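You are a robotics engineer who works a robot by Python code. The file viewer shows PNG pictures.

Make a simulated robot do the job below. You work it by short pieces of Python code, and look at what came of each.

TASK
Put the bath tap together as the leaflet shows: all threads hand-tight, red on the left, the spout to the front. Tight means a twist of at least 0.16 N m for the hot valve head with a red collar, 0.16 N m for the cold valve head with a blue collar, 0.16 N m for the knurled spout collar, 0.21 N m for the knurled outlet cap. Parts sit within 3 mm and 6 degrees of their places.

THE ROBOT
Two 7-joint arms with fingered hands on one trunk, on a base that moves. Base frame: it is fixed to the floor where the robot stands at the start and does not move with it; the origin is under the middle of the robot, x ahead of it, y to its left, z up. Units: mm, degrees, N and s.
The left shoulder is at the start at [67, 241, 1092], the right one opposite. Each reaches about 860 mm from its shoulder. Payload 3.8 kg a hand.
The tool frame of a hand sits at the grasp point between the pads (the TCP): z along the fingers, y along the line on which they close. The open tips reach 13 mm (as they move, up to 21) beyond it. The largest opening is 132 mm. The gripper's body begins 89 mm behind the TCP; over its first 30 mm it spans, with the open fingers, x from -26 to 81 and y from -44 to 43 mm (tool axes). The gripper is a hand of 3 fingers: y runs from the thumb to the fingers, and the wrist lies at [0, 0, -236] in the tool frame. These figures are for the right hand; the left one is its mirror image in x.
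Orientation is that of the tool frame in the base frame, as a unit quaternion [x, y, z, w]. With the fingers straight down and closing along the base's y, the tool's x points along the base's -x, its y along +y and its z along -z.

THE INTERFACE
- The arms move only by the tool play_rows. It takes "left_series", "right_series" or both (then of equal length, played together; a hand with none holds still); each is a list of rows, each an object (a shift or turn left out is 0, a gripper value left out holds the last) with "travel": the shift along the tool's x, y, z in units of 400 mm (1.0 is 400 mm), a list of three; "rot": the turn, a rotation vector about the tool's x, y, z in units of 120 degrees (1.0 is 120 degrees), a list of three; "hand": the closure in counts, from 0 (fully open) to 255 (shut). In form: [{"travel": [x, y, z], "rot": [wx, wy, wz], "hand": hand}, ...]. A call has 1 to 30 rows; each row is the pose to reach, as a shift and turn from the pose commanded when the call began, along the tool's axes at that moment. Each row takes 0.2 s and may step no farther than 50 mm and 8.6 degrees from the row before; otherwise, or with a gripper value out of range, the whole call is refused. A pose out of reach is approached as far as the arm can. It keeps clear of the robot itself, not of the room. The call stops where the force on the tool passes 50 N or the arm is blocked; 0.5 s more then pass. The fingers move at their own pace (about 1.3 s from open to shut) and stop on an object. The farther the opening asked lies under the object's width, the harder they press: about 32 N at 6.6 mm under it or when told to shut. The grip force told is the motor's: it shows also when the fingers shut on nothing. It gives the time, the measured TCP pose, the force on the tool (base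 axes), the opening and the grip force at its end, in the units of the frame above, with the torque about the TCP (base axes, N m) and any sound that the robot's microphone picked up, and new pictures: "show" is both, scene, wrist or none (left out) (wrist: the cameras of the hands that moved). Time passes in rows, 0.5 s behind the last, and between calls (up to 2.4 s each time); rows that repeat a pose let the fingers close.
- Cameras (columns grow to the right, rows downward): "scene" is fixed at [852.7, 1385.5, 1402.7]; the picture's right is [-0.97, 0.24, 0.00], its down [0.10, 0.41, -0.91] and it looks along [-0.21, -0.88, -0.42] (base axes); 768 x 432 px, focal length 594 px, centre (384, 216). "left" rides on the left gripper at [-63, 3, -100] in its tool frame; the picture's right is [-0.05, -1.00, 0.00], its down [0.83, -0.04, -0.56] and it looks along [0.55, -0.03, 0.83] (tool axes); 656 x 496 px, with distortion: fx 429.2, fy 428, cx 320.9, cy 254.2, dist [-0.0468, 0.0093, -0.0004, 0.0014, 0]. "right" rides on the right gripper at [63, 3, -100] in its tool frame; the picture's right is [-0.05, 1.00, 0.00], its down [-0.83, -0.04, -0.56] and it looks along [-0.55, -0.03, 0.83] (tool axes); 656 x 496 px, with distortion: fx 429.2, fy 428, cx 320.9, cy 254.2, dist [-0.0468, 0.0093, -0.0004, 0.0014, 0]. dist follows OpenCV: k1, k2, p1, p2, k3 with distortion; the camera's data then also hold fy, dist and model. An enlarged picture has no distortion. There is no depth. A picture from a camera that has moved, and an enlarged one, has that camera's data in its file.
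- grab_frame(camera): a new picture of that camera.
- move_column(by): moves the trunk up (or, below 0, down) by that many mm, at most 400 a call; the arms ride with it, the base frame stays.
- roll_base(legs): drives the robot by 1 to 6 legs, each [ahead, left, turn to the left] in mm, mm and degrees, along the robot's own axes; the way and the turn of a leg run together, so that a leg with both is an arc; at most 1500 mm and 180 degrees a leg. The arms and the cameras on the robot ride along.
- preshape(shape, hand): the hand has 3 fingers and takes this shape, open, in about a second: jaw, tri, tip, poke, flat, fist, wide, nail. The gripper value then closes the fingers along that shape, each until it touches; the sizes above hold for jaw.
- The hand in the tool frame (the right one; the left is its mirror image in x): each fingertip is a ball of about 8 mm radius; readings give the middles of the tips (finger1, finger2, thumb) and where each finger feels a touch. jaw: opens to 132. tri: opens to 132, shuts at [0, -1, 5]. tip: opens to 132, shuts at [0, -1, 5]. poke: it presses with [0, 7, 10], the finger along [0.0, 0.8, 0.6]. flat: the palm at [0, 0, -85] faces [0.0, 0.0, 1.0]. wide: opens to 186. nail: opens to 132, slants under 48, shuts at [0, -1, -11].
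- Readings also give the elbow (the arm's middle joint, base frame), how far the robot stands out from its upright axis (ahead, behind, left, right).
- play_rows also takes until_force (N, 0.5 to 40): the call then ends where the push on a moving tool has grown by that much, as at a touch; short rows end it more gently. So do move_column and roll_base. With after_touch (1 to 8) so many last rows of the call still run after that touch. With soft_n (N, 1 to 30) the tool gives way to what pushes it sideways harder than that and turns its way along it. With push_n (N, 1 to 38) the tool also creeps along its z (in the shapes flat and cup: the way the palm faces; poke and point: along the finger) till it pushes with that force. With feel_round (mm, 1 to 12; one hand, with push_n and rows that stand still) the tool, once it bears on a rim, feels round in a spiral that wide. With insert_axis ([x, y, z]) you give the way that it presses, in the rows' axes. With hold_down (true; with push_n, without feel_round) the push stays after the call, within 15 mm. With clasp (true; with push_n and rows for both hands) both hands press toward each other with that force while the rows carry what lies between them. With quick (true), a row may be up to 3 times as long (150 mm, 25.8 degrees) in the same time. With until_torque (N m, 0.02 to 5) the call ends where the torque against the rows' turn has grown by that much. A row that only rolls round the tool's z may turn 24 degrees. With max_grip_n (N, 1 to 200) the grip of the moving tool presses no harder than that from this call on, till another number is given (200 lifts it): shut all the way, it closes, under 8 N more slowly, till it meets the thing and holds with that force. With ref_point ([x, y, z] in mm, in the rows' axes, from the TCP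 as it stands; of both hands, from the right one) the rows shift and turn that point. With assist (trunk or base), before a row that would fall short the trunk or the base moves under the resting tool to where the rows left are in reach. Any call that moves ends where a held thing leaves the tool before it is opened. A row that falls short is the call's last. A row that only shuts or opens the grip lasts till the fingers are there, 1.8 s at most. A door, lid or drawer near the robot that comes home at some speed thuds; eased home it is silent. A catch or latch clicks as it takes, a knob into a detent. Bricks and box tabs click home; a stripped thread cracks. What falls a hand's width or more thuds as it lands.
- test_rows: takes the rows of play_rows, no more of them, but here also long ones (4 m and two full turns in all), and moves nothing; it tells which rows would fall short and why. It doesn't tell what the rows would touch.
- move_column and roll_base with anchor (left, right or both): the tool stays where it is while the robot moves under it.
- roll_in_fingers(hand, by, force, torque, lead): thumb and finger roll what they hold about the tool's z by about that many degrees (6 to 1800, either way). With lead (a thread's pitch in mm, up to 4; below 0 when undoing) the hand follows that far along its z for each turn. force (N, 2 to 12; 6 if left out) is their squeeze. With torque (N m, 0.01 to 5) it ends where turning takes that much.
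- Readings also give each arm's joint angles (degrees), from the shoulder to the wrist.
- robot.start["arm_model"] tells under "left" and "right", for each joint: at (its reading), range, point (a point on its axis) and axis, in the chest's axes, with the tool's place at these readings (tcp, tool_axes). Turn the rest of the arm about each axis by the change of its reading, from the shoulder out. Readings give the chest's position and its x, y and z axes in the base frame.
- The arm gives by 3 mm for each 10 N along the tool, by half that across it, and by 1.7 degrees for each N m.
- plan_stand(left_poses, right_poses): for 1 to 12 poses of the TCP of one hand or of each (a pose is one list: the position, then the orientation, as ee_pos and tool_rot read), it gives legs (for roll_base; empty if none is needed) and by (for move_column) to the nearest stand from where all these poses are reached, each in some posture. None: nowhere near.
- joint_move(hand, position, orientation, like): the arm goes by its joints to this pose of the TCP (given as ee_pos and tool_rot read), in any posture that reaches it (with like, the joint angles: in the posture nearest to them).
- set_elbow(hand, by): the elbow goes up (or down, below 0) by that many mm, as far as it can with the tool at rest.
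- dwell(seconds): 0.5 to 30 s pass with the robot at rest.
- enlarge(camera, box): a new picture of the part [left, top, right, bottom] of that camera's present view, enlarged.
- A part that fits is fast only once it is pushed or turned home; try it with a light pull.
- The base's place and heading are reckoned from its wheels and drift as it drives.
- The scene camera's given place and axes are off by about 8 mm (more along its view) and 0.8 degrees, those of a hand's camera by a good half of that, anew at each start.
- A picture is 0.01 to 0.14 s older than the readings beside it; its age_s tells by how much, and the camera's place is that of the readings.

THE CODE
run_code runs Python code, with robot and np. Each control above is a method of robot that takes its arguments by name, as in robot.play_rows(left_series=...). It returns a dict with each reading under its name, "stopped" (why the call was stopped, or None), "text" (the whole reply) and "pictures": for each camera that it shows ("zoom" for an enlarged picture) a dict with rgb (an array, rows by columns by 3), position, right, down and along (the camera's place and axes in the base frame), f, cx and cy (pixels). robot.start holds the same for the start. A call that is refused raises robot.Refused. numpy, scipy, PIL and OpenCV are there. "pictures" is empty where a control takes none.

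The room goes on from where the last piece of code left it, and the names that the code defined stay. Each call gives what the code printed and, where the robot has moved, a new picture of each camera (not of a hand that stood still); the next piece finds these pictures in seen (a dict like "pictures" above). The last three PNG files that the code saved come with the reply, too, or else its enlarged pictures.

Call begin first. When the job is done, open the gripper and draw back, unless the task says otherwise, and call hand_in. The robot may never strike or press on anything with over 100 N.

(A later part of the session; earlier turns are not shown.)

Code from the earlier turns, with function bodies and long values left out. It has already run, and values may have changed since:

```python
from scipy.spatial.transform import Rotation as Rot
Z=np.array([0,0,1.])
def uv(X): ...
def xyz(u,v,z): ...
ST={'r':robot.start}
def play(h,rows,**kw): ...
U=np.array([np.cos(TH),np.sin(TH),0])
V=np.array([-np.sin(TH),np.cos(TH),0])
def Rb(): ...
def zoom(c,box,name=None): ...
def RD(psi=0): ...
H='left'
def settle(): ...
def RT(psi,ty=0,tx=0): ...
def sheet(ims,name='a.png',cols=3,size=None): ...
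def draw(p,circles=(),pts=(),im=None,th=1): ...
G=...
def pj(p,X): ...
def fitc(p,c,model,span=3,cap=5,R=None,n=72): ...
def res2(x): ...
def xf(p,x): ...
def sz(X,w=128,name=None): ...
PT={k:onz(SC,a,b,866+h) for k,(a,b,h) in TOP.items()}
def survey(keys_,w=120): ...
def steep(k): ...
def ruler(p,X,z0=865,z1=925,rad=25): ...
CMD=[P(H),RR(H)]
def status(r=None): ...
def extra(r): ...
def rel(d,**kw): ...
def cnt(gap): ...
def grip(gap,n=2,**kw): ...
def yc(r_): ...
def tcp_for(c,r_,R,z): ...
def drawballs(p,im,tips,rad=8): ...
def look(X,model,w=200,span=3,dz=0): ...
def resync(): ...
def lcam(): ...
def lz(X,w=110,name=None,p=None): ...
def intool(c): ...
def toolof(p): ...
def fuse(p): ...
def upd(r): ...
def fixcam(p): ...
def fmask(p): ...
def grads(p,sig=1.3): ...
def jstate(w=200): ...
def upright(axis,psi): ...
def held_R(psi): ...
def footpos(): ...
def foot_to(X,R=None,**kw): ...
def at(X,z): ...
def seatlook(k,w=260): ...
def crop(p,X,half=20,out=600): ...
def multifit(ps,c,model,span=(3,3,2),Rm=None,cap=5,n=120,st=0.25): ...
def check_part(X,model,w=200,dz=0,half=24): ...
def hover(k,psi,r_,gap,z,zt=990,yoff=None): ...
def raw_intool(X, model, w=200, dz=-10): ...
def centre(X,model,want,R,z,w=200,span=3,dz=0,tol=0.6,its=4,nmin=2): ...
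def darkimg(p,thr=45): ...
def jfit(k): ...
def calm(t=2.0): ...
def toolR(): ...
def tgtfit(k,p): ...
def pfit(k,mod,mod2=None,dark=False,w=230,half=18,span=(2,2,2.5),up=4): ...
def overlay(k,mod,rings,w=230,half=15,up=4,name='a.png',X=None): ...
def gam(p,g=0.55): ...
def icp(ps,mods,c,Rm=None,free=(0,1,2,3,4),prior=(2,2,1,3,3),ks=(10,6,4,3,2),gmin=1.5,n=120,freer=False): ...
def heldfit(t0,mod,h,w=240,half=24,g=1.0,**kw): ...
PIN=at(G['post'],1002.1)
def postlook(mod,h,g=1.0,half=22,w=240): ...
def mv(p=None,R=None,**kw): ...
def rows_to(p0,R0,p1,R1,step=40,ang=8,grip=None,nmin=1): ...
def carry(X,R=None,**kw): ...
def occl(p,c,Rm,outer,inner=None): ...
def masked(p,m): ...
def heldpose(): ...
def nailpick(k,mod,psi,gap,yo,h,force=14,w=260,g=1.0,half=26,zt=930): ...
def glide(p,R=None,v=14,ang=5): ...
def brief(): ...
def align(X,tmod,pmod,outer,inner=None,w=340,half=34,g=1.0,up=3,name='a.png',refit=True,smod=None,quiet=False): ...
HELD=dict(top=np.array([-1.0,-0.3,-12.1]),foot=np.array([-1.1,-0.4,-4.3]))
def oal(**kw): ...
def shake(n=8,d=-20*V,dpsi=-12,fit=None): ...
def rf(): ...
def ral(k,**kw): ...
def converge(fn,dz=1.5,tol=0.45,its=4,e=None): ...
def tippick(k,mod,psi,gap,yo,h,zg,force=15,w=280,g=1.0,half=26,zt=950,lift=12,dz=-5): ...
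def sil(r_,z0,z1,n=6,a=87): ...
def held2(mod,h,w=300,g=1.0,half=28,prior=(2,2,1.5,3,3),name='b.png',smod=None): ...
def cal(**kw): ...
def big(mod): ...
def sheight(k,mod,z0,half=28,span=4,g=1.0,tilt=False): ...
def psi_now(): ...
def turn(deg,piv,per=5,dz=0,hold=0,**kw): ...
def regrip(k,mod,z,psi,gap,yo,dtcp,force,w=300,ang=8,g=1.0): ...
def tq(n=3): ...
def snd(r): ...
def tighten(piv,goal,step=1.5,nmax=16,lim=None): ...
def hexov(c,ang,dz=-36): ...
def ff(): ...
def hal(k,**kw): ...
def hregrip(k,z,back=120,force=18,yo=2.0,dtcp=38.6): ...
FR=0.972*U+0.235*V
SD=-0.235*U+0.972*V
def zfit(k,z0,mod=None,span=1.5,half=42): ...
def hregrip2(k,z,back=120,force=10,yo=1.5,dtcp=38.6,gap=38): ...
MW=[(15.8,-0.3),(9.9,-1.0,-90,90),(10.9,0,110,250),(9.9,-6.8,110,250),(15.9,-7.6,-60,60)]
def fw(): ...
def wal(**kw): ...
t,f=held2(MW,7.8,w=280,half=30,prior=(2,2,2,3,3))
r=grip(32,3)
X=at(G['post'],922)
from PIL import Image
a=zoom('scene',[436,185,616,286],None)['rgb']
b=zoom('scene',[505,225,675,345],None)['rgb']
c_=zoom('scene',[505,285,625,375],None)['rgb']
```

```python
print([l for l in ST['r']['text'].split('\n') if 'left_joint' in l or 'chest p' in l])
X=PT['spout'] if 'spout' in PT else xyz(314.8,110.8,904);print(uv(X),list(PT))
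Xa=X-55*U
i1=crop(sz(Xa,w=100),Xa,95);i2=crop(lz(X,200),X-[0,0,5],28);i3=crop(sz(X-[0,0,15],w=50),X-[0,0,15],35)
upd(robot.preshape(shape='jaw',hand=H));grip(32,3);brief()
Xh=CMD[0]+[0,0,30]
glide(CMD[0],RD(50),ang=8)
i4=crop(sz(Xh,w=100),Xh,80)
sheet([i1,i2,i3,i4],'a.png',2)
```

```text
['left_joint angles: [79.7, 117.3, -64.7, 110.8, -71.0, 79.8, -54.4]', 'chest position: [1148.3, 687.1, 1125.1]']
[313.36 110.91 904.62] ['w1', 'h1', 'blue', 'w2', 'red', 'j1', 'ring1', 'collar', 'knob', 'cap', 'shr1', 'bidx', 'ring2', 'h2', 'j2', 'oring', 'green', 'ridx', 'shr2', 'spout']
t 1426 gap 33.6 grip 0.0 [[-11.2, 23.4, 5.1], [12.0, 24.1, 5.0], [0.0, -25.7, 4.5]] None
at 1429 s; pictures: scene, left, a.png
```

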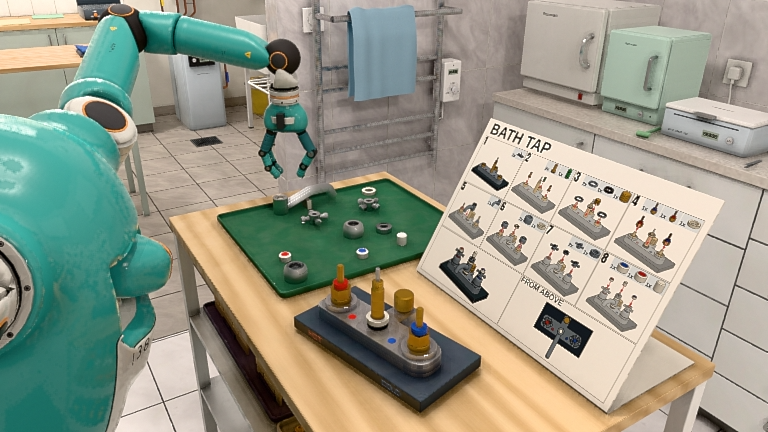

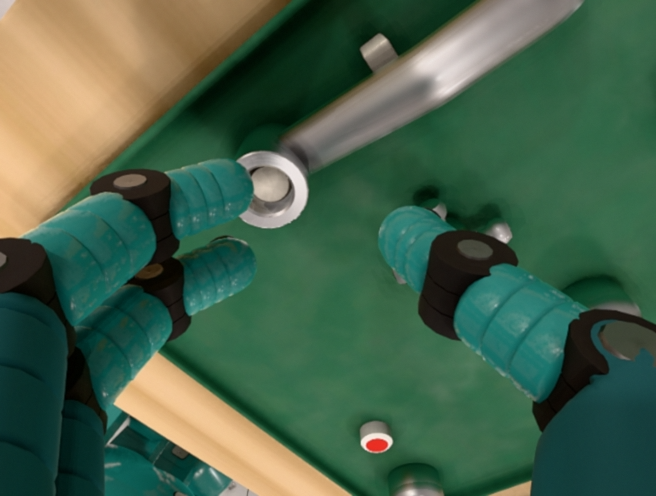

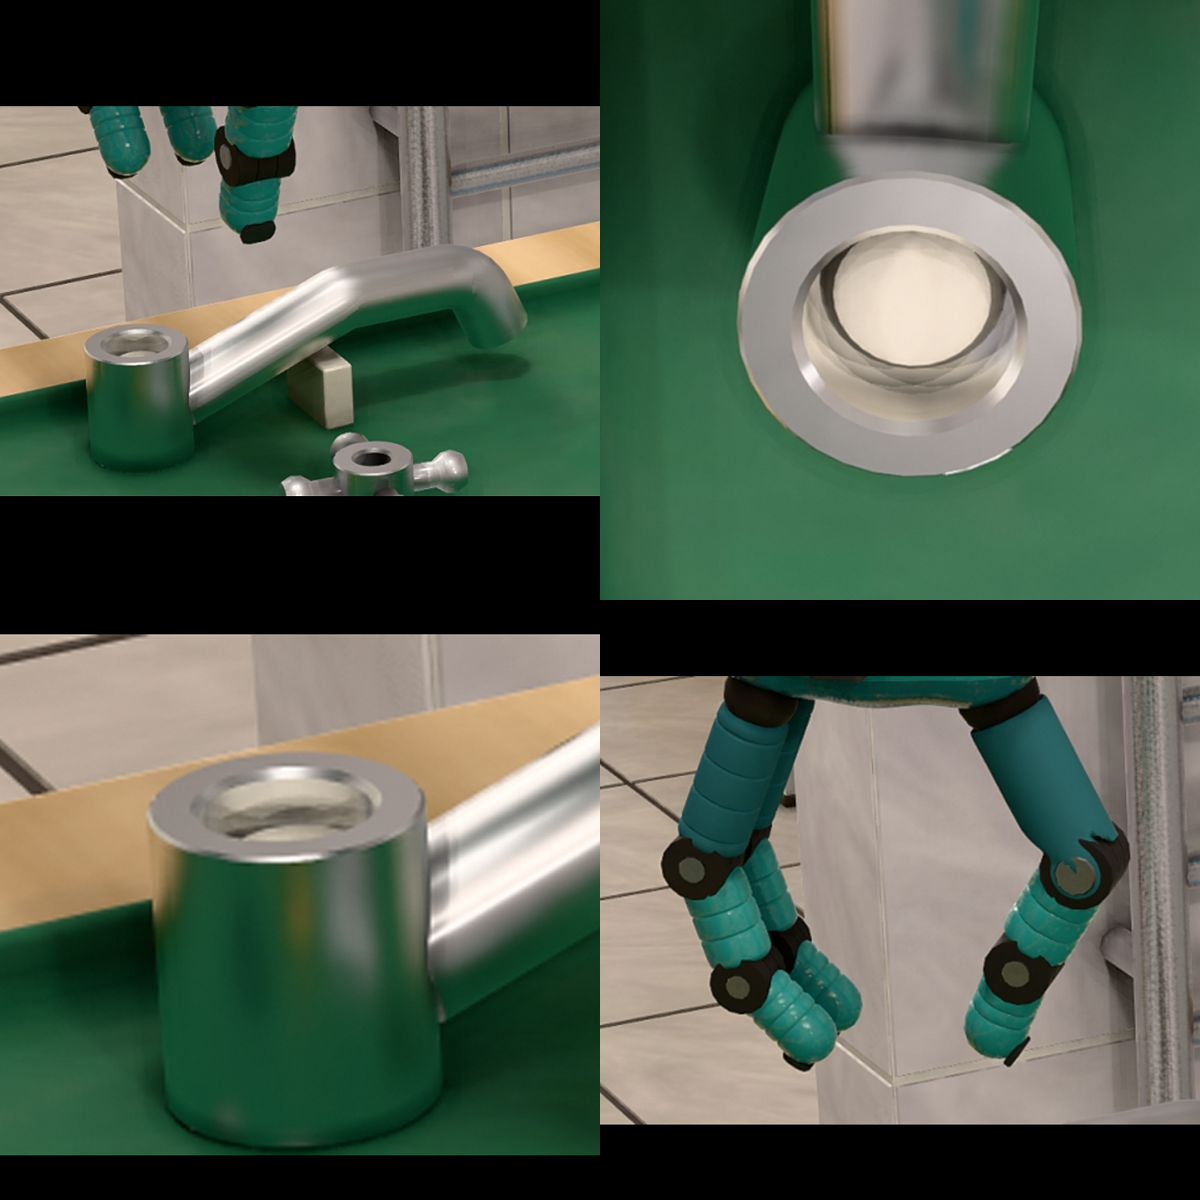

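```python
upd(robot.preshape(shape='tip',hand=H));grip(50,2)
glide(xyz(215,112,975),RD(0),v=25,ang=8);calm(1.5)
MHUB=[(15.4,0),(11.0,0),(10,-1.0)]
pl=lcam();X=PT['spout']
p=lz(X,160);s_=sz(X-[0,0,15],w=50)
c,sc=multifit([p,s_],X,[MHUB,MHUB],span=(3,3,2),st=0.25)
c,Rm,rms,fr=icp([p,s_],[MHUB,MHUB],c,None,free=(0,1,2),prior=(2,2,2,1,1),ks=(4,3,2));print(uv(c),rms,fr);PT['spout']=c
Xa=X-65*U
pa=lz(Xa,400);sa=sz(Xa,w=90)
A=crop(pa,Xa,90,900);B=crop(sa,Xa,90,900)
print(type(A), A.keys() if isinstance(A,dict) else A.shape)
sheet([draw(A,[(c,15.4)]),draw(B,[(c,15.4)])],'a.png',2,(900,900))
```

```text
[314.89 112.1  902.75] 0.5093562627893098 0.9458333333333333
<class 'dict'> dict_keys(['position', 'right', 'down', 'along', 'f', 'cx', 'cy', 'age_s', 'rgb'])
at 1436 s; pictures: scene, left, a.png
```

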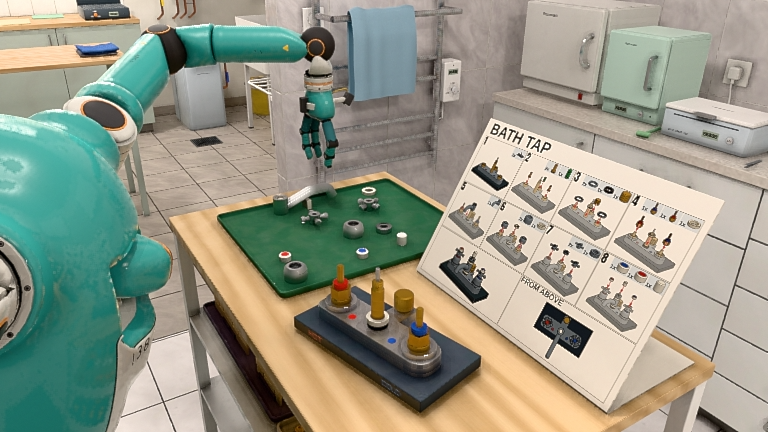

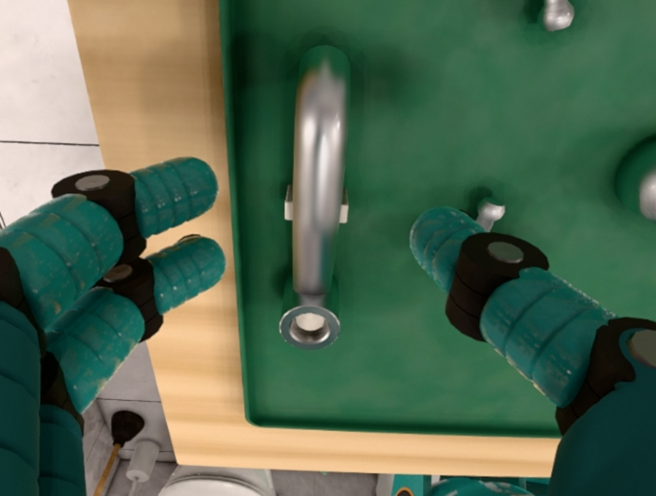

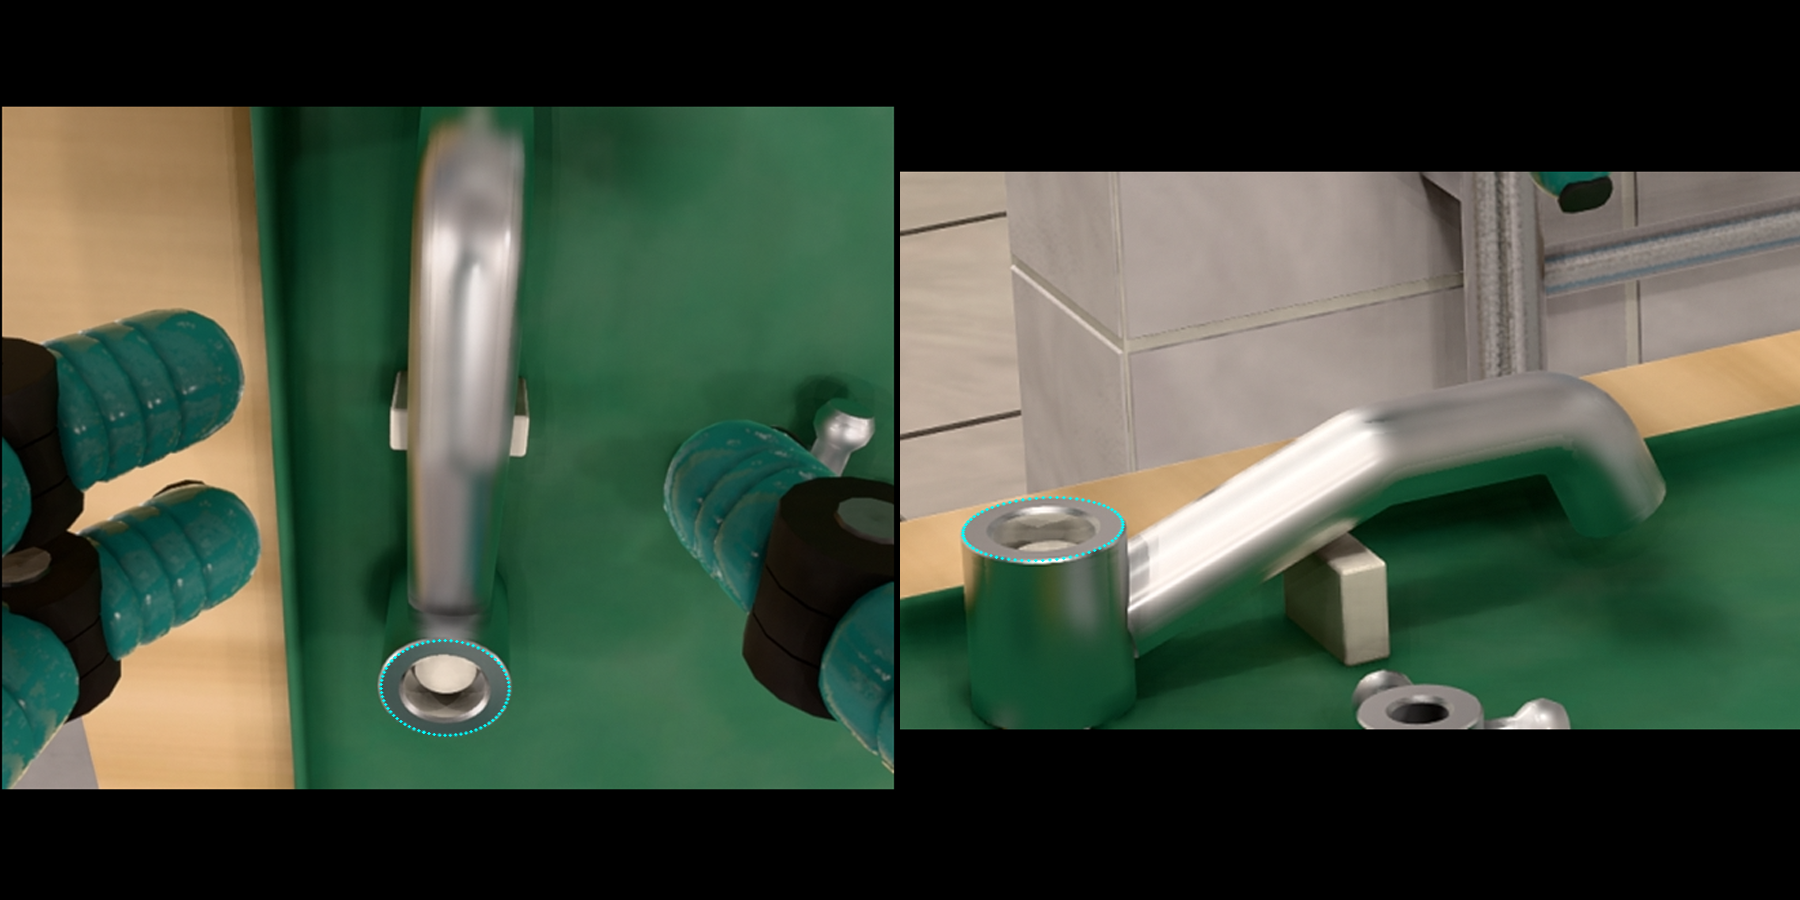

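```python
def ray(p,x,y):
    d=np.array(p['along'])+np.array(p['right'])*(x-p['cx'])/p['f']+np.array(p['down'])*(y-p['cy'])/p['f'];return np.array(p['position']),d/np.linalg.norm(d)
def onplane(p,x,y,X,n):
    o,d=ray(p,x,y);return o+d*((X-o)@n)/(d@n)
c=PT['spout']
for nm,(x,y) in dict(top1=(300,497),bot1=(340,595),top2=(420,424),bot2=(455,527),knee=(467,457),top3=(560,390),bot3=(575,470),bend=(665,415),noz=(728,512)).items():
    print(nm,uv(onplane(B,x,y,c,V))-[uv(c)[0],uv(c)[1],0])
for (x,y,z_) in ((413,250,906),(523,250,906),(408,590,888),(492,590,888),(410,400,905),(511,400,905),(391,410,888),(391,448,888),(529,418,888),(527,455,888)):
    print((x,y),uv(onplane(A,x,y,np.array([0,0,z_]),Z))-[uv(c)[0],uv(c)[1],0])
for (x,y) in ((440,572),(487,562),(447,665),(490,657)):
    print('block',uv(onplane(B,x,y,c+16*V,V))-[uv(c)[0],uv(c)[1],0])
```

```text
top1 [-33.29   0.   902.1 ]
bot1 [-40.6   -0.   879.22]
top2 [-59.78   0.   912.1 ]
bot2 [-66.27   0.   888.33]
knee [-69.61   0.   902.87]
top3 [-90.67   0.   912.96]
bot3 [-93.29   0.   894.92]
bend [-113.92   -0.    902.62]
noz [-127.59    0.    878.11]
(413, 250) [-106.75   -9.16  906.  ]
(523, 250) [-107.75   10.06  906.  ]
(408, 590) [-18.17  -9.99 888.  ]
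(492, 590) [-19.3   10.38 888.  ]
(410, 400) [-77.3   -9.32 905.  ]
(511, 400) [-78.34  10.16 905.  ]
(391, 410) [-66.44 -14.28 888.  ]
(391, 448) [-57.17 -14.25 888.  ]
(529, 418) [-66.12  15.43 888.  ]
(527, 455) [-57.03  15.75 888.  ]
block [-55.35  16.   887.02]
block [-65.61  16.   886.88]
block [-55.87  16.   866.59]
block [-65.31  16.   866.14]
at 1436 s; pictures: none, as the robot has not moved
```

```python
def rowsfor(poses):
    p0,R0=CMD;return [{'travel':list(R0.inv().apply(np.array(p)-p0)/400),'rot':list(np.degrees((R0.inv()*R).as_rotvec())/120)} for p,R in poses]
hub=PT['spout'];D=49;zt=890.7+(D-37)*np.tan(np.radians(20))
GP=at(hub-D*U,zt);Rp=RT(180,20);Pp=GP-Rp.apply([0,0.5,4.5])
print(uv(GP),uv(Pp))
glide(xyz(266,112,975),RD(90),v=25,ang=8);glide(CMD[0],RD(175),ang=8)
print([l for l in ST['r']['text'].split('\n') if 'left_joint' in l or 'chest p' in l])
Rq=RT(13.6,20);Q=at(G['post']+D*FR,zt+58.7)-Rq.apply([0,0.5,4.5])
poses=[(Pp+[0,0,50],Rp),(Pp,Rp),(Pp+[0,0,50],Rp),(xyz(300,300,960),RT(100,20)),(xyz(400,430,1000),RT(13.6,20)),(Q+[0,0,90]-70*SD,Rq),(Q+[0,0,90],Rq),(Q,Rq)]
print(robot.test_rows(left_series=rowsfor(poses))['text'])
```

```text
[265.89 112.1  895.07] [267.42 111.6  899.3 ]
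['left_joint angles: [67.8, 114.3, -50.8, 103.3, -70.0, 82.7, 117.2]', 'chest position: [1148.3, 687.1, 1125.1]']
every row is in reach
left fingertips at the last pose, as now bent (base frame): [[763.0, 711.0, 950.0], [783.0, 723.0, 958.0], [738.0, 774.0, 955.0]]
at 1443 s; pictures: scene, left
```

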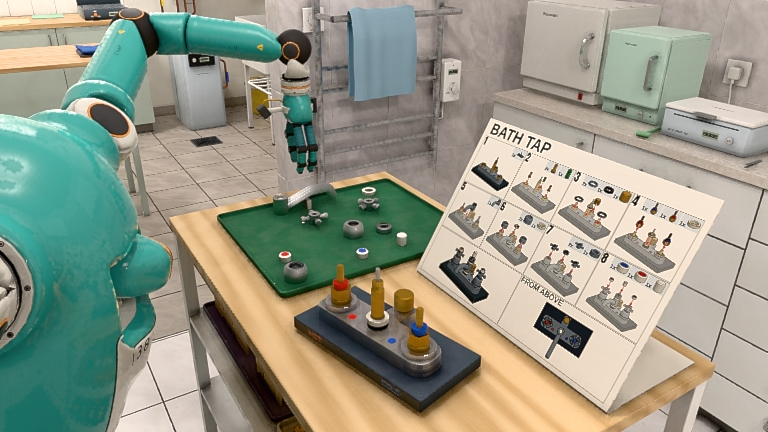

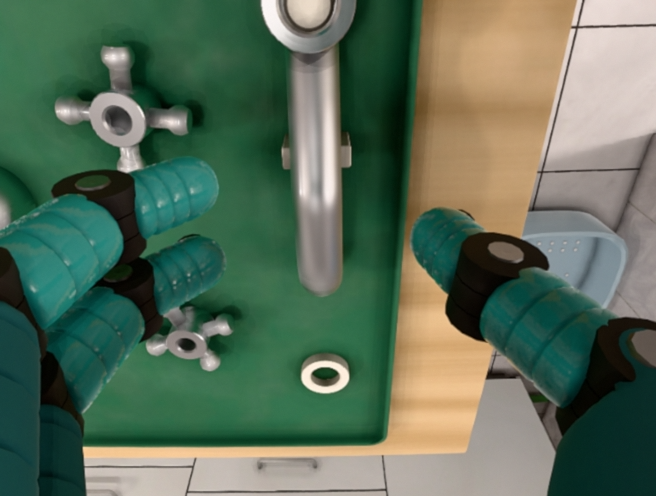

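```python
grip(34,2)
Pp=GP-Rp.apply([0,0,4.2]);want=Rp.inv().apply(hub-Pp);print('hub wanted in tool',want)
glide(Pp+[0,0,40],Rp,v=14,ang=5);calm(2)
def hubfit(X,w=200):
    p=lz(X,w);c,sc=fitc(p,X,MHUB,3);c,_,rms,fr=icp([p],[MHUB],c,None,free=(0,1),prior=(2,2,1,1,1),ks=(6,4,2));print(' hub seen',uv(c),'in tool',intool(c),'rms %.2f found %.2f'%(rms,fr));return c,p
c,p=hubfit(hub)
r=mv(c-Rp.apply(want)+[0,0,10],Rp,step=4,until_force=3);print(status());settle()
c,p=hubfit(hub)
r=mv(c-Rp.apply(want),Rp,step=2,until_force=2.5);print(status());calm(1)
c,p=hubfit(hub);brief()
sheet([draw(crop(p,c,24),[(c+[0,0,m[1]],m[0]) for m in MHUB]),draw(crop(sz(GP,w=70),GP,60),pts=[GP])],'a.png',2)
```

```text
hub wanted in tool [-43.42   0.   -19.78]
 hub seen [314.58 112.01 902.75] in tool [-57.7   -1.2   18.05] rms 0.51 found 0.35
tcp [267.04 111.54 907.7 ] F [ 0.1 -0.1  1. ] T [-0.02  0.   -0.05] gap 35.9 grip 0.1 
 hub seen [315.07 112.42 902.75] in tool [-47.34   0.38 -11.15] rms 0.64 found 0.71
tcp [268.9 112.4 898.9] F [0.3 0.3 0.5] T [0.   0.01 0.01] gap 35.9 grip 0.0 
 hub seen [314.96 112.35 902.75] in tool [-42.9    0.01 -19.05] rms 0.68 found 0.79
t 1454 gap 35.9 grip 0.1 [[-13.0, 24.6, 5.3], [12.4, 25.7, 4.8], [-0.1, -26.1, 4.4]] None
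at 1454 s; pictures: scene, left, a.png
```

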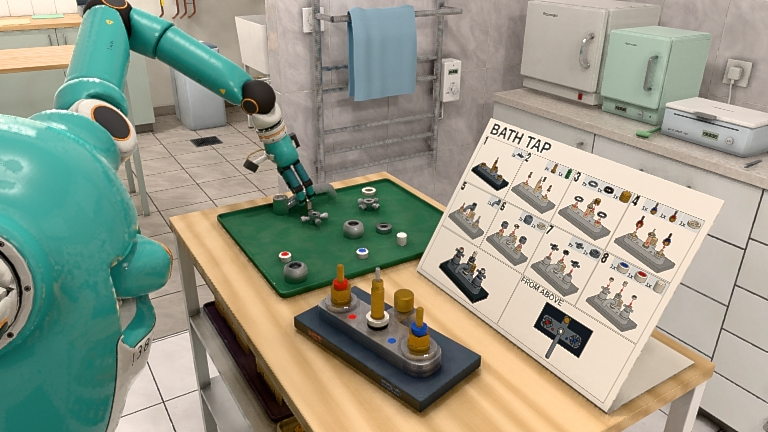

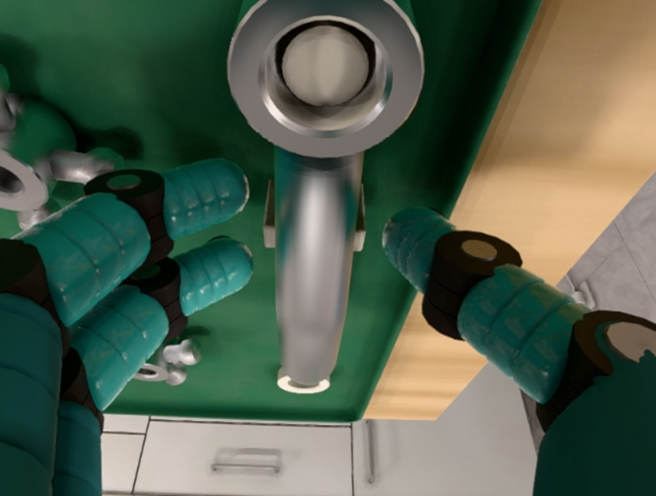

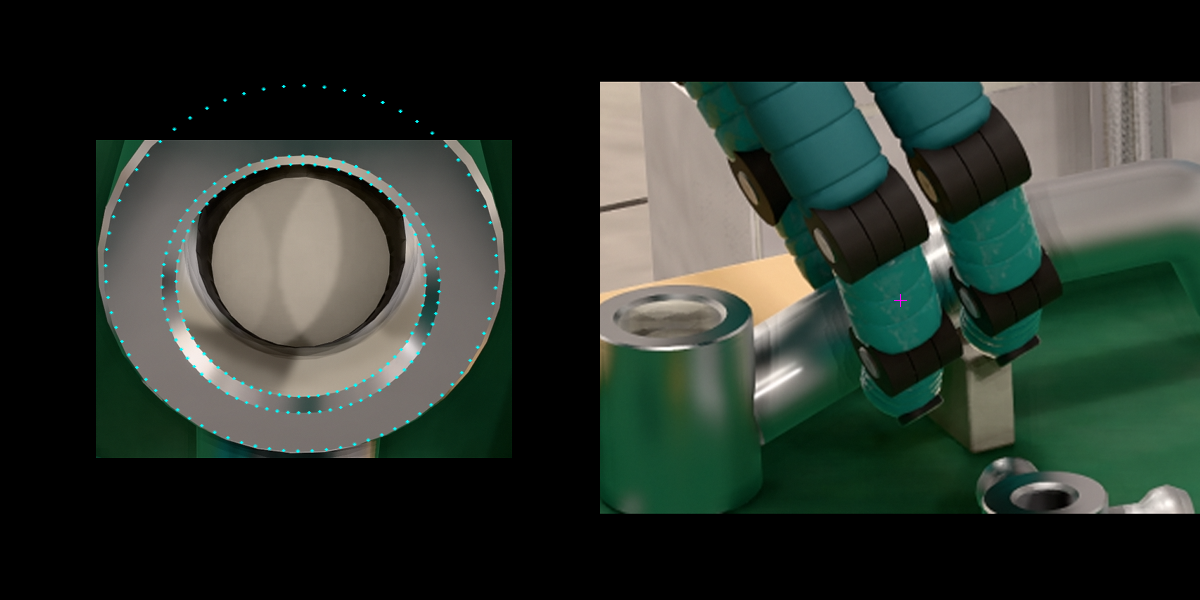

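```python
T0,F0=tq(3)
r=play(H,[{'hand':255}]*3,max_grip_n=28);print(status());brief()
c0,p=hubfit(hub,300);t0=intool(c0)
r=rel([0,0,7],step=1.5);print(status());brief()
T1,F1=tq(4);print('weight',F1-F0,'torque',T1-T0,'in tool',CMD[1].inv().apply(T1-T0))
c1,p=hubfit(CMD[0]+CMD[1].apply(t0),300)
sheet([draw(crop(p,c1,24),[(c1+[0,0,m[1]],m[0]) for m in MHUB]),draw(crop(sz(GP,w=80),GP-10*U,75),[(c1,16),(c1-[0,0,37.4],16)])],'a.png',2)
```

```text
tcp [268.59 112.4  898.5 ] F [-1.1 -0.9 -0.3] T [ 0.    0.   -0.02] gap 18.3 grip 28.0 
t 1457 gap 18.3 grip 28.0 [[-11.7, 16.1, 5.2], [11.7, 16.0, 4.9], [-0.4, -16.0, 3.3]] [[-11.5, 10.7, 3.8], [12.8, 11.1, 3.9], [-0.1, -9.7, 3.1]]
 hub seen [314.52 112.68 902.75] in tool [-42.65   0.27 -18.98] rms 0.97 found 0.71
tcp [267.61 111.35 904.7 ] F [-0.1  0.  -2.3] T [ 0.   -0.06  0.01] gap 18.4 grip 28.0 
t 1458 gap 18.4 grip 28.0 [[-11.7, 16.1, 5.2], [11.7, 16.0, 4.9], [-0.4, -16.0, 3.3]] [[-11.2, 10.2, 4.5], [11.6, 11.0, 3.8], [-0.1, -9.4, 2.9]]
weight [ 0.38  0.29 -1.94] torque [ 0.   -0.06 -0.01] in tool [ 0.01 -0.05  0.01]
 hub seen [314.63 112.46 909.39] in tool [-42.86   0.53 -19.37] rms 0.75 found 0.83
at 1460 s; pictures: scene, left, a.png
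```

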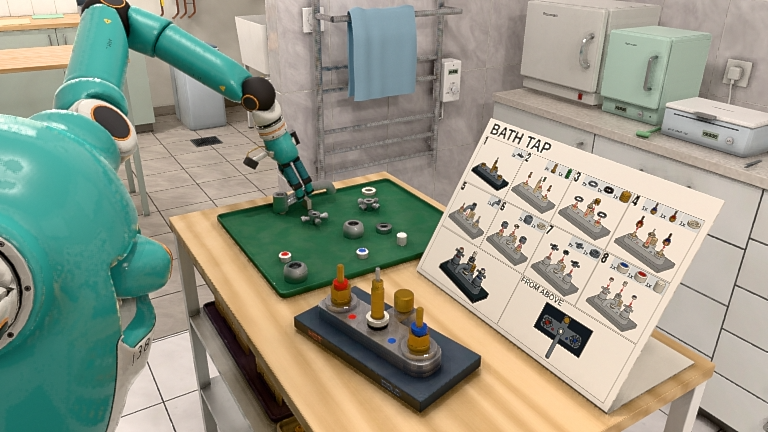

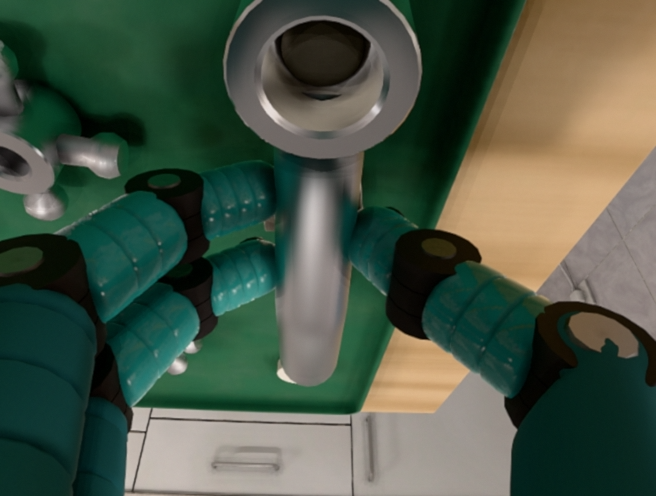

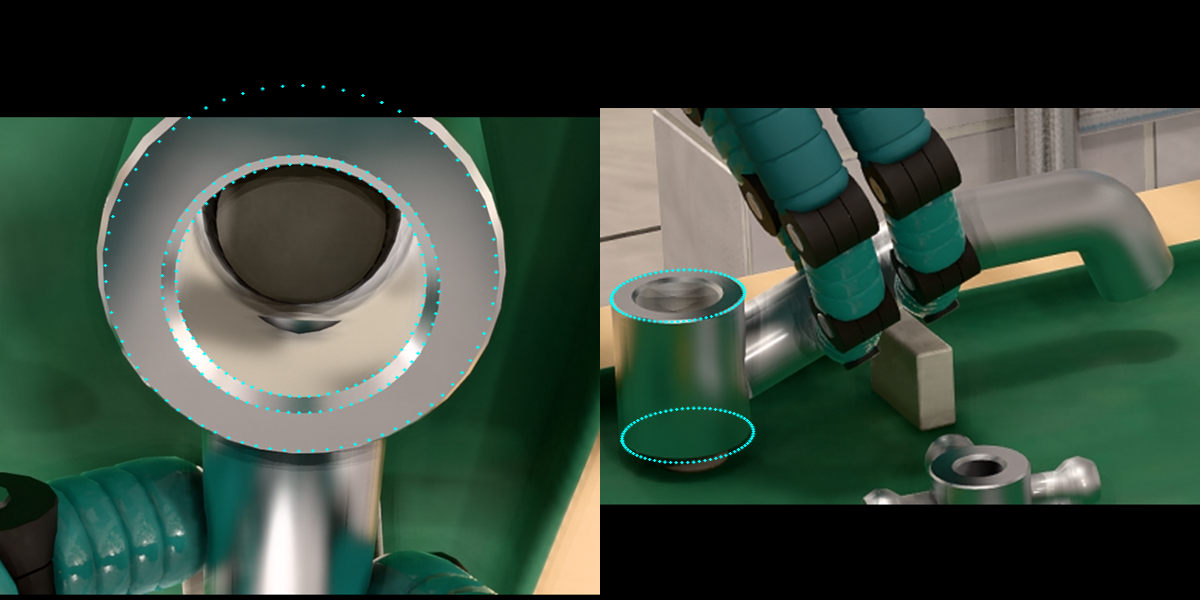

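```python
r=rel([0,0,32],step=2,until_force=3);print(status());brief();calm(1)
th=intool(c1-CMD[0]+CMD[0]);top=np.array([-42.86,0.53,-19.37]);ax=Rp.inv().apply(Z)
HELD.update(top=top,foot=top-37.4*ax)
LHUB=[(15.4,0,45,315),(11.0,0),(10,-1.0)]
SHUB=[(15.4,0),(11.0,0),(16,-37,-80,80)]+sil(16,-3,-34,8)
def sp2(name='b.png',prior=(2,2,1.5,2,2)):
    top,Rm=heldpose();p=lz(top,330);s_=sz(top-[0,0,18],w=70)
    c,Rm,rms,fr=icp([p,s_],[LHUB,SHUB],top,Rm,prior=prior,ks=(10,8,6,4,3,2,2))
    t=intool(c);f=intool(c-37.4*Rm[:,2]);print('sp2 top',t,'foot',f,'world lean',np.degrees([Rm[:,2]@U,Rm[:,2]@V]),'rms %.2f found %.2f'%(rms,fr))
    ov=[(c+dz*Rm[:,2],r_,None,Rm) for r_,dz in ((15.4,0),(11,0),(10,-1),(16,-37))]
    sheet([draw(crop(p,c,26),ov),draw(crop(s_,c-[0,0,18],34),ov)],name);return t,f
t,f=sp2();print(tq(3))
```

```text
tcp [267.4 109.1 937.1] F [-1.   0.4 -2.3] T [ 0.01 -0.01  0.  ] gap 18.2 grip 28.0 
t 1464 gap 18.2 grip 28.0 [[-11.7, 16.1, 5.2], [11.7, 16.0, 4.9], [-0.4, -16.0, 3.3]] [[-11.8, 11.3, 4.0], [11.9, 10.9, 3.4], [-0.1, -10.2, 3.8]]
sp2 top [-42.88   0.51 -20.15] foot [-55.89   0.21  14.91] world lean [-0.6   0.75] rms 0.42 found 0.92
(array([ 0.02, -0.04,  0.01]), array([-0.03, -0.03, -2.87]))
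at 1466 s; pictures: scene, left, b.png
```

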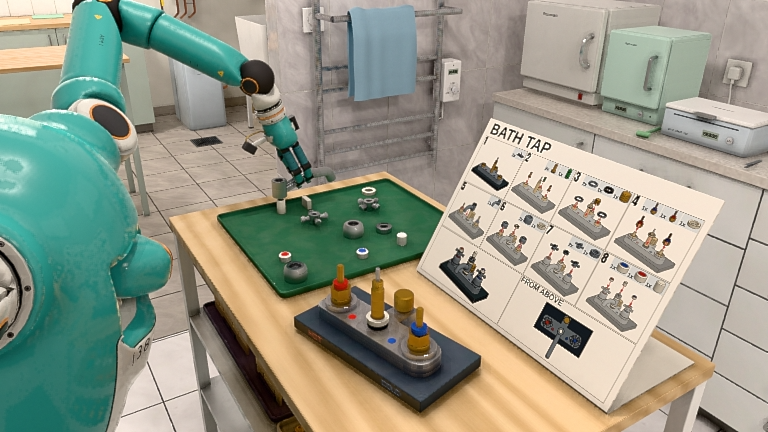

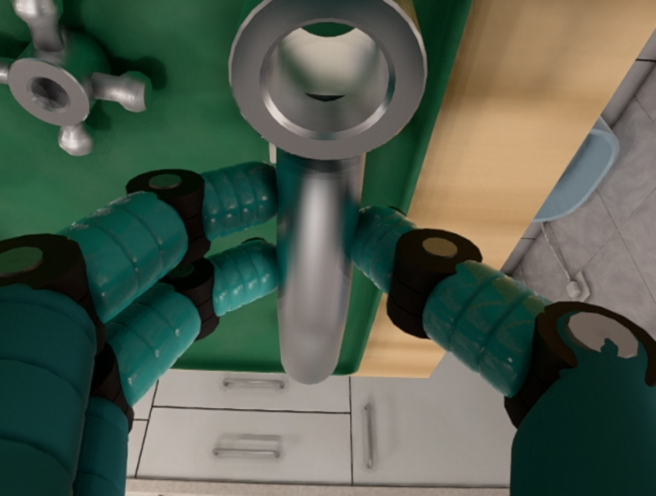

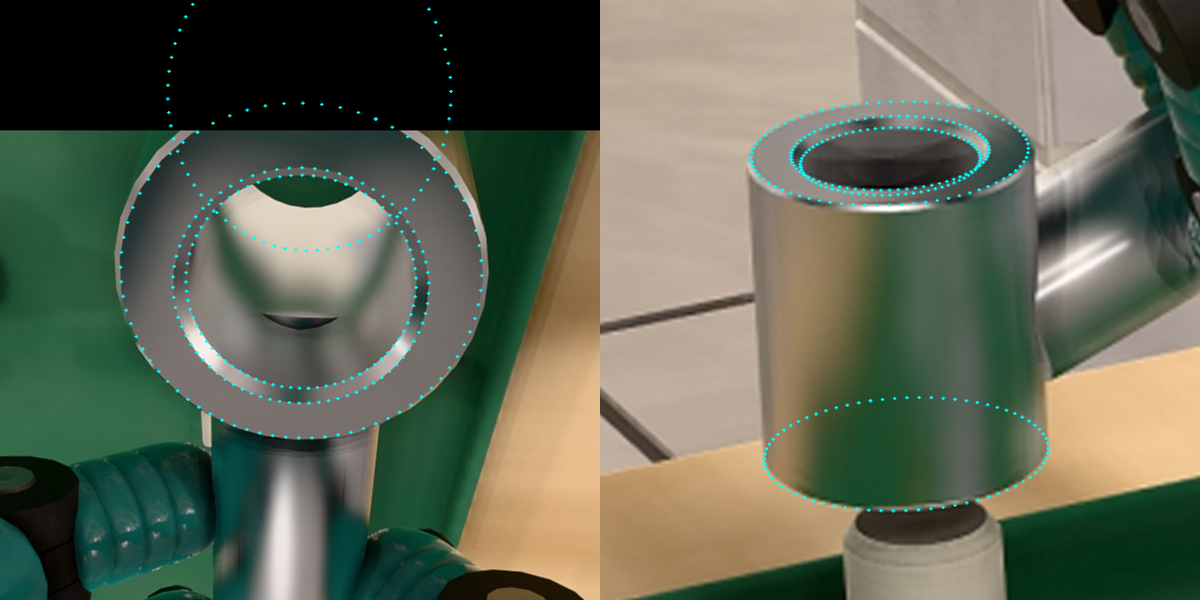

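```python
HELD.update(top=t,foot=f)
LHUB=[(15.4,0,45,315),(11.0,0),(10,-1.0),(10,-36.4,155,205)]
glide(CMD[0]+[0,0,10],v=10)
glide(xyz(270,240,945),RT(130,20),v=12,ang=4);brief()
glide(xyz(290,290,945),RT(70,20),v=12,ang=4);brief()
glide(xyz(320,330,945),RT(13.6,20),v=12,ang=4);brief();calm(1.5)
t,f=sp2();print([l for l in ST['r']['text'].split('\n') if 'left_joint' in l or 'chest p' in l])
```

```text
t 1472 gap 18.1 grip 28.2 [[-12.2, 15.1, 4.1], [11.7, 16.0, 4.9], [-0.4, -16.0, 3.3]] [[-12.0, 10.1, 3.3], [10.9, 10.2, 4.2], [0.3, -10.5, 3.9]]
t 1477 gap 18.0 grip 27.9 [[-12.2, 15.1, 4.1], [11.7, 16.0, 4.9], [-0.4, -16.0, 3.3]] [[-11.3, 9.2, 4.9], [11.0, 10.5, 3.9], [0.5, -10.8, 3.4]]
t 1482 gap 18.1 grip 27.7 [[-12.2, 15.1, 4.1], [11.5, 14.6, 4.3], [-0.4, -16.0, 3.3]] [[-11.9, 9.8, 3.2], [12.0, 10.3, 3.5], [0.2, -11.5, 4.2]]
sp2 top [-42.68  -0.59 -20.42] foot [-56.    -0.03  14.52] world lean [0.83 0.9 ] rms 0.52 found 0.63
['left_joint angles: [82.7, 81.1, -53.9, 104.0, -66.8, 97.3, -11.5]', 'chest position: [1150.0, 687.4, 1128.3]']
at 1483 s; pictures: scene, left, b.png
```

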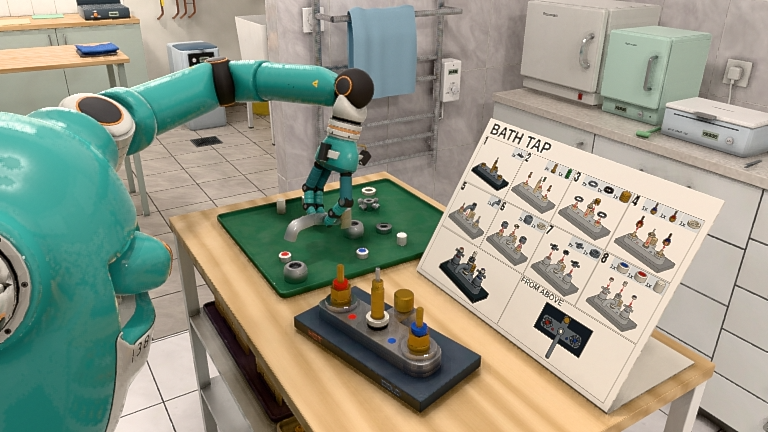

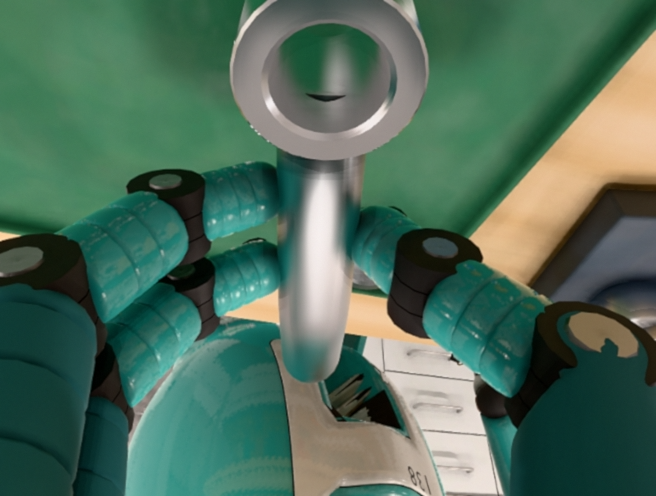

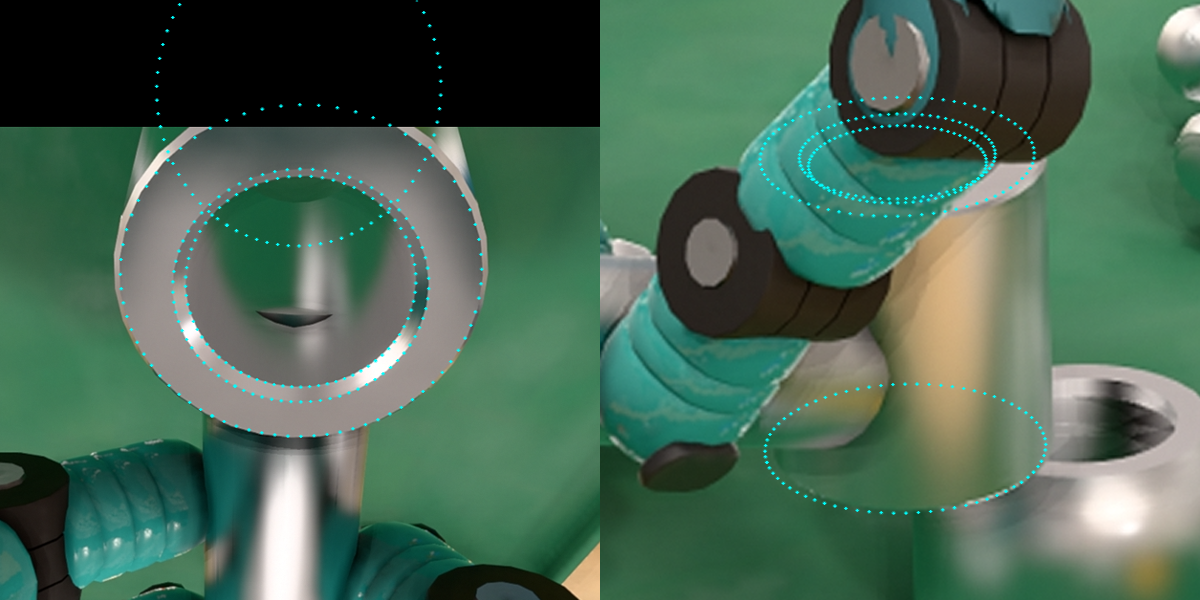

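```python
def Rs(psi):
    a=HELD['foot']-HELD['top'];R=RT(psi,20);w=np.cross(R.apply(a/np.linalg.norm(a)),-Z);s_=np.linalg.norm(w)
    return (Rot.from_rotvec(w/s_*np.arcsin(s_)) if s_>1e-9 else Rot.identity())*R
carry(xyz(340,420,965),RT(0,20),v=12,ang=4);brief()
carry(xyz(365,490,1008),RT(-10,20),v=12,ang=4);brief()
carry(at(PIN,1010),RT(-10,20),v=12,ang=4);brief();calm(2)
t,f=sp2();print([l for l in ST['r']['text'].split('\n') if 'left_joint' in l or 'chest p' in l])
print(uv(CMD[0]+CMD[1].apply(f))-uv(PIN))
X=PIN+[0,0,10];tp=CMD[0]+CMD[1].apply(t);ft=CMD[0]+CMD[1].apply(f)
sheet([draw(crop(sz(X),X,45),[(tp,15.4),(ft,16),(PIN,3),(PIN-[0,0,19.6],8)])],'a.png',1,(800,800))
```

```text
t 1487 gap 18.0 grip 27.8 [[-12.2, 15.1, 4.1], [11.5, 14.6, 4.3], [-0.4, -16.0, 3.3]] [[-12.3, 9.5, 4.5], [11.6, 9.1, 3.7], [0.2, -10.4, 4.2]]
t 1490 gap 18.0 grip 28.4 [[-12.2, 15.1, 4.1], [11.5, 14.6, 4.3], [-0.4, -16.0, 3.3]] [[-12.3, 9.6, 4.8], [11.8, 9.4, 3.5], [0.6, -10.6, 3.8]]
t 1494 gap 18.1 grip 28.0 [[-12.2, 15.1, 4.1], [11.5, 14.6, 4.3], [-0.4, -16.0, 3.3]] [[-11.9, 9.3, 3.8], [12.4, 9.9, 3.9], [0.3, -11.1, 4.0]]
sp2 top [-42.59   0.05 -20.95] foot [-56.59  -2.94  13.6 ] world lean [ 1.3  -4.84] rms 0.76 found 0.56
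['left_joint angles: [117.1, 35.7, -65.7, 82.3, -60.7, 103.0, -1.2]', 'chest position: [1147.6, 686.4, 1124.1]']
[-0.6   2.72  9.24]
at 1496 s; pictures: scene, left, b.png, a.png
```

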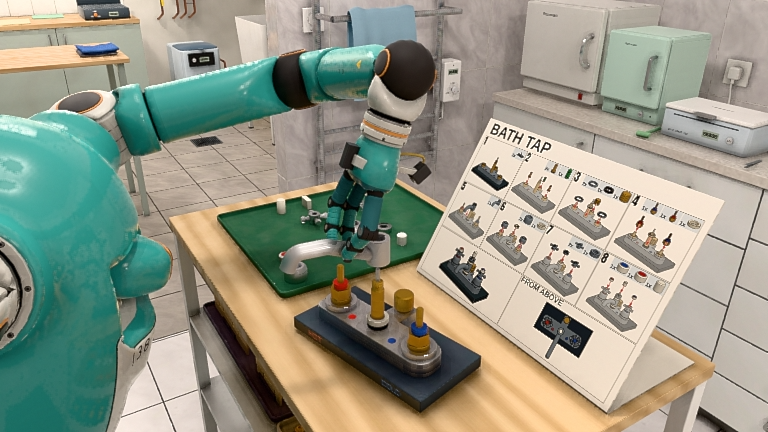

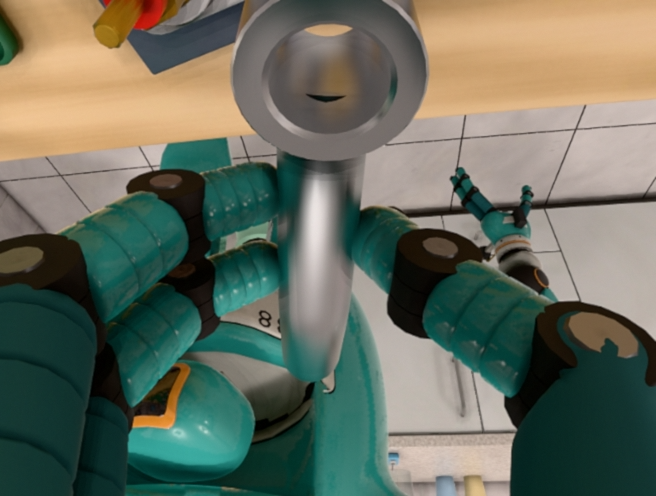

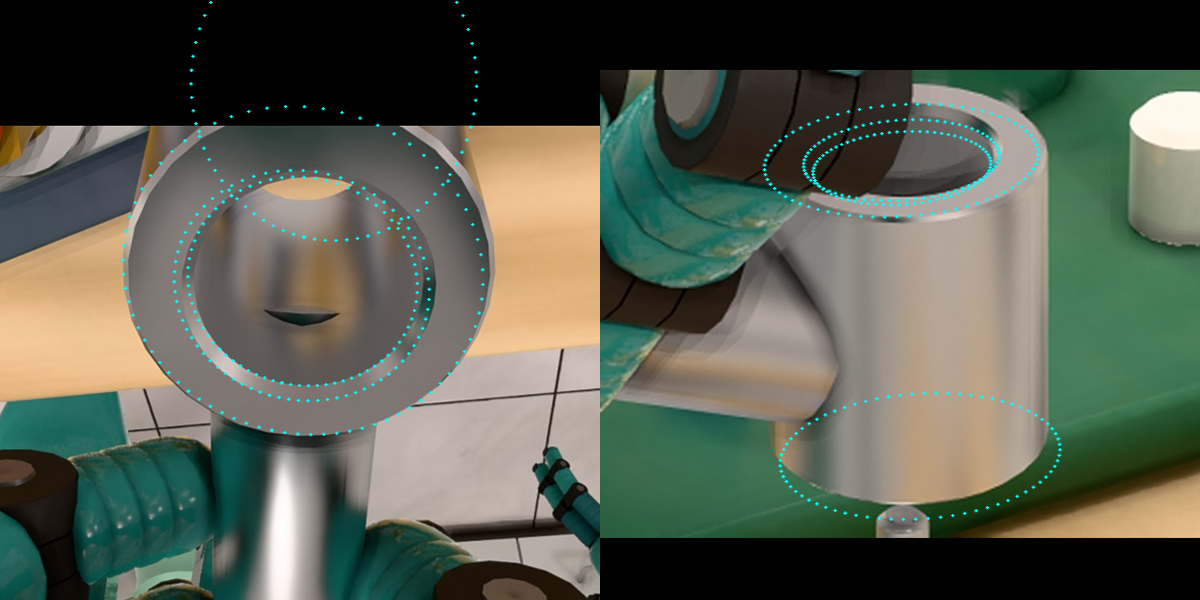

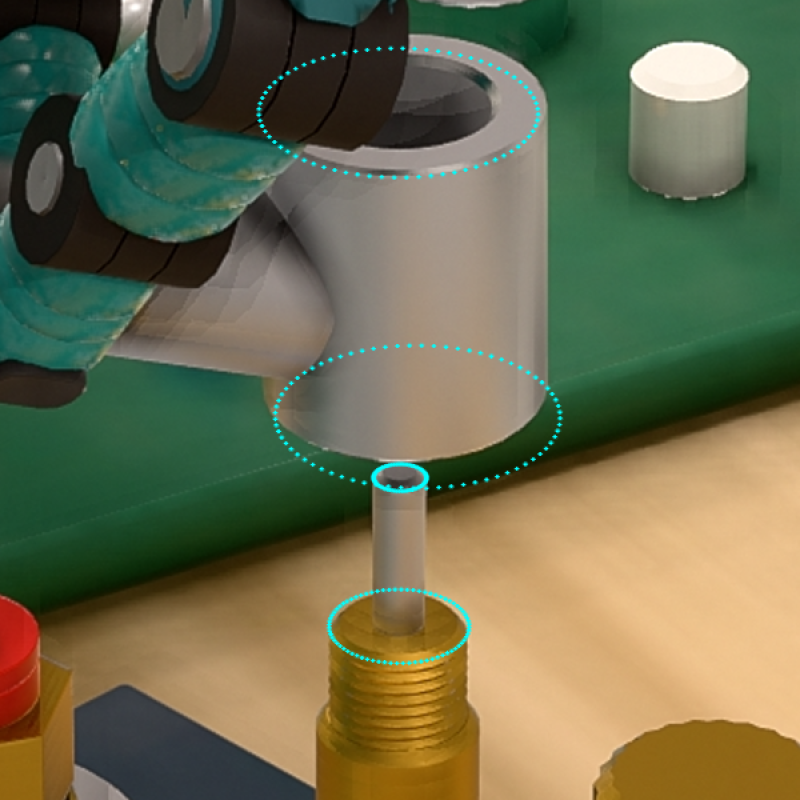

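```python
def arcs(r_,dz,a0,a1): return [(r_,dz,a0,a1)]
def spfit(name='b.png',show=True):
    top,Rm=heldpose();p=lz(top,330)
    c,R2,rms,fr=icp([p],[LHUB],top,Rm,prior=(2,2,1.0,1,1),ks=(16,12,8,6,4,3,2,2))
    t=intool(c);f=intool(c-37.4*R2[:,2]);print('left: top',t,'foot',f,'world lean',np.degrees([R2[:,2]@U,R2[:,2]@V]),'rms %.2f found %.2f'%(rms,fr))
    s_=sz(c-[0,0,25],w=90)
    sm=[(15.4,0,-10,170),(11,0,-20,170),(16,-36.7,-45,85)]+[(16,z_,84,90.1) for z_ in np.linspace(-3,-34,14)]
    c2,R3,rms,fr=icp([s_],[sm],c,R2,prior=(1.0,1.0,1.0,1,0.3),ks=(10,8,6,4,3,2,2))
    print('scene: top-left',uv(c2)-uv(c),'lean',np.degrees([R3[:,2]@U,R3[:,2]@V]),'rms %.2f found %.2f'%(rms,fr))
    print('foot-pin: left',uv(c-37.4*R2[:,2])-uv(PIN),'scene',uv(c2-37.4*R3[:,2])-uv(PIN))
    o=lambda c,Rm:[(c+dz*Rm[:,2],r_,None,Rm) for r_,dz in ((15.4,0),(11,0),(10,-36.4),(16,-36.7))]
    sheet([draw(crop(p,c,26),o(c,R2)[:3]+[(PIN,2,(255,0,255)),(PIN-[0,0,1.1],3.05,(255,0,255))]),draw(crop(s_,c-[0,0,25],42),o(c2,R3)[:2]+o(c2,R3)[3:])],name);return t,f,c2,R3
t,f,c2,R3=spfit()
```

```text
left: top [-42.57  -0.65 -20.68] foot [-56.05  -0.1   14.2 ] world lean [1.31 0.66] rms 0.41 found 0.87
scene: top-left [-0.57 -0.41  1.64] lean [1.43 0.72] rms 0.32 found 0.97
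foot-pin: left [-0.38 -0.2   8.87] scene [-1.03 -0.66 10.51]
at 1496 s; pictures: b.png
```

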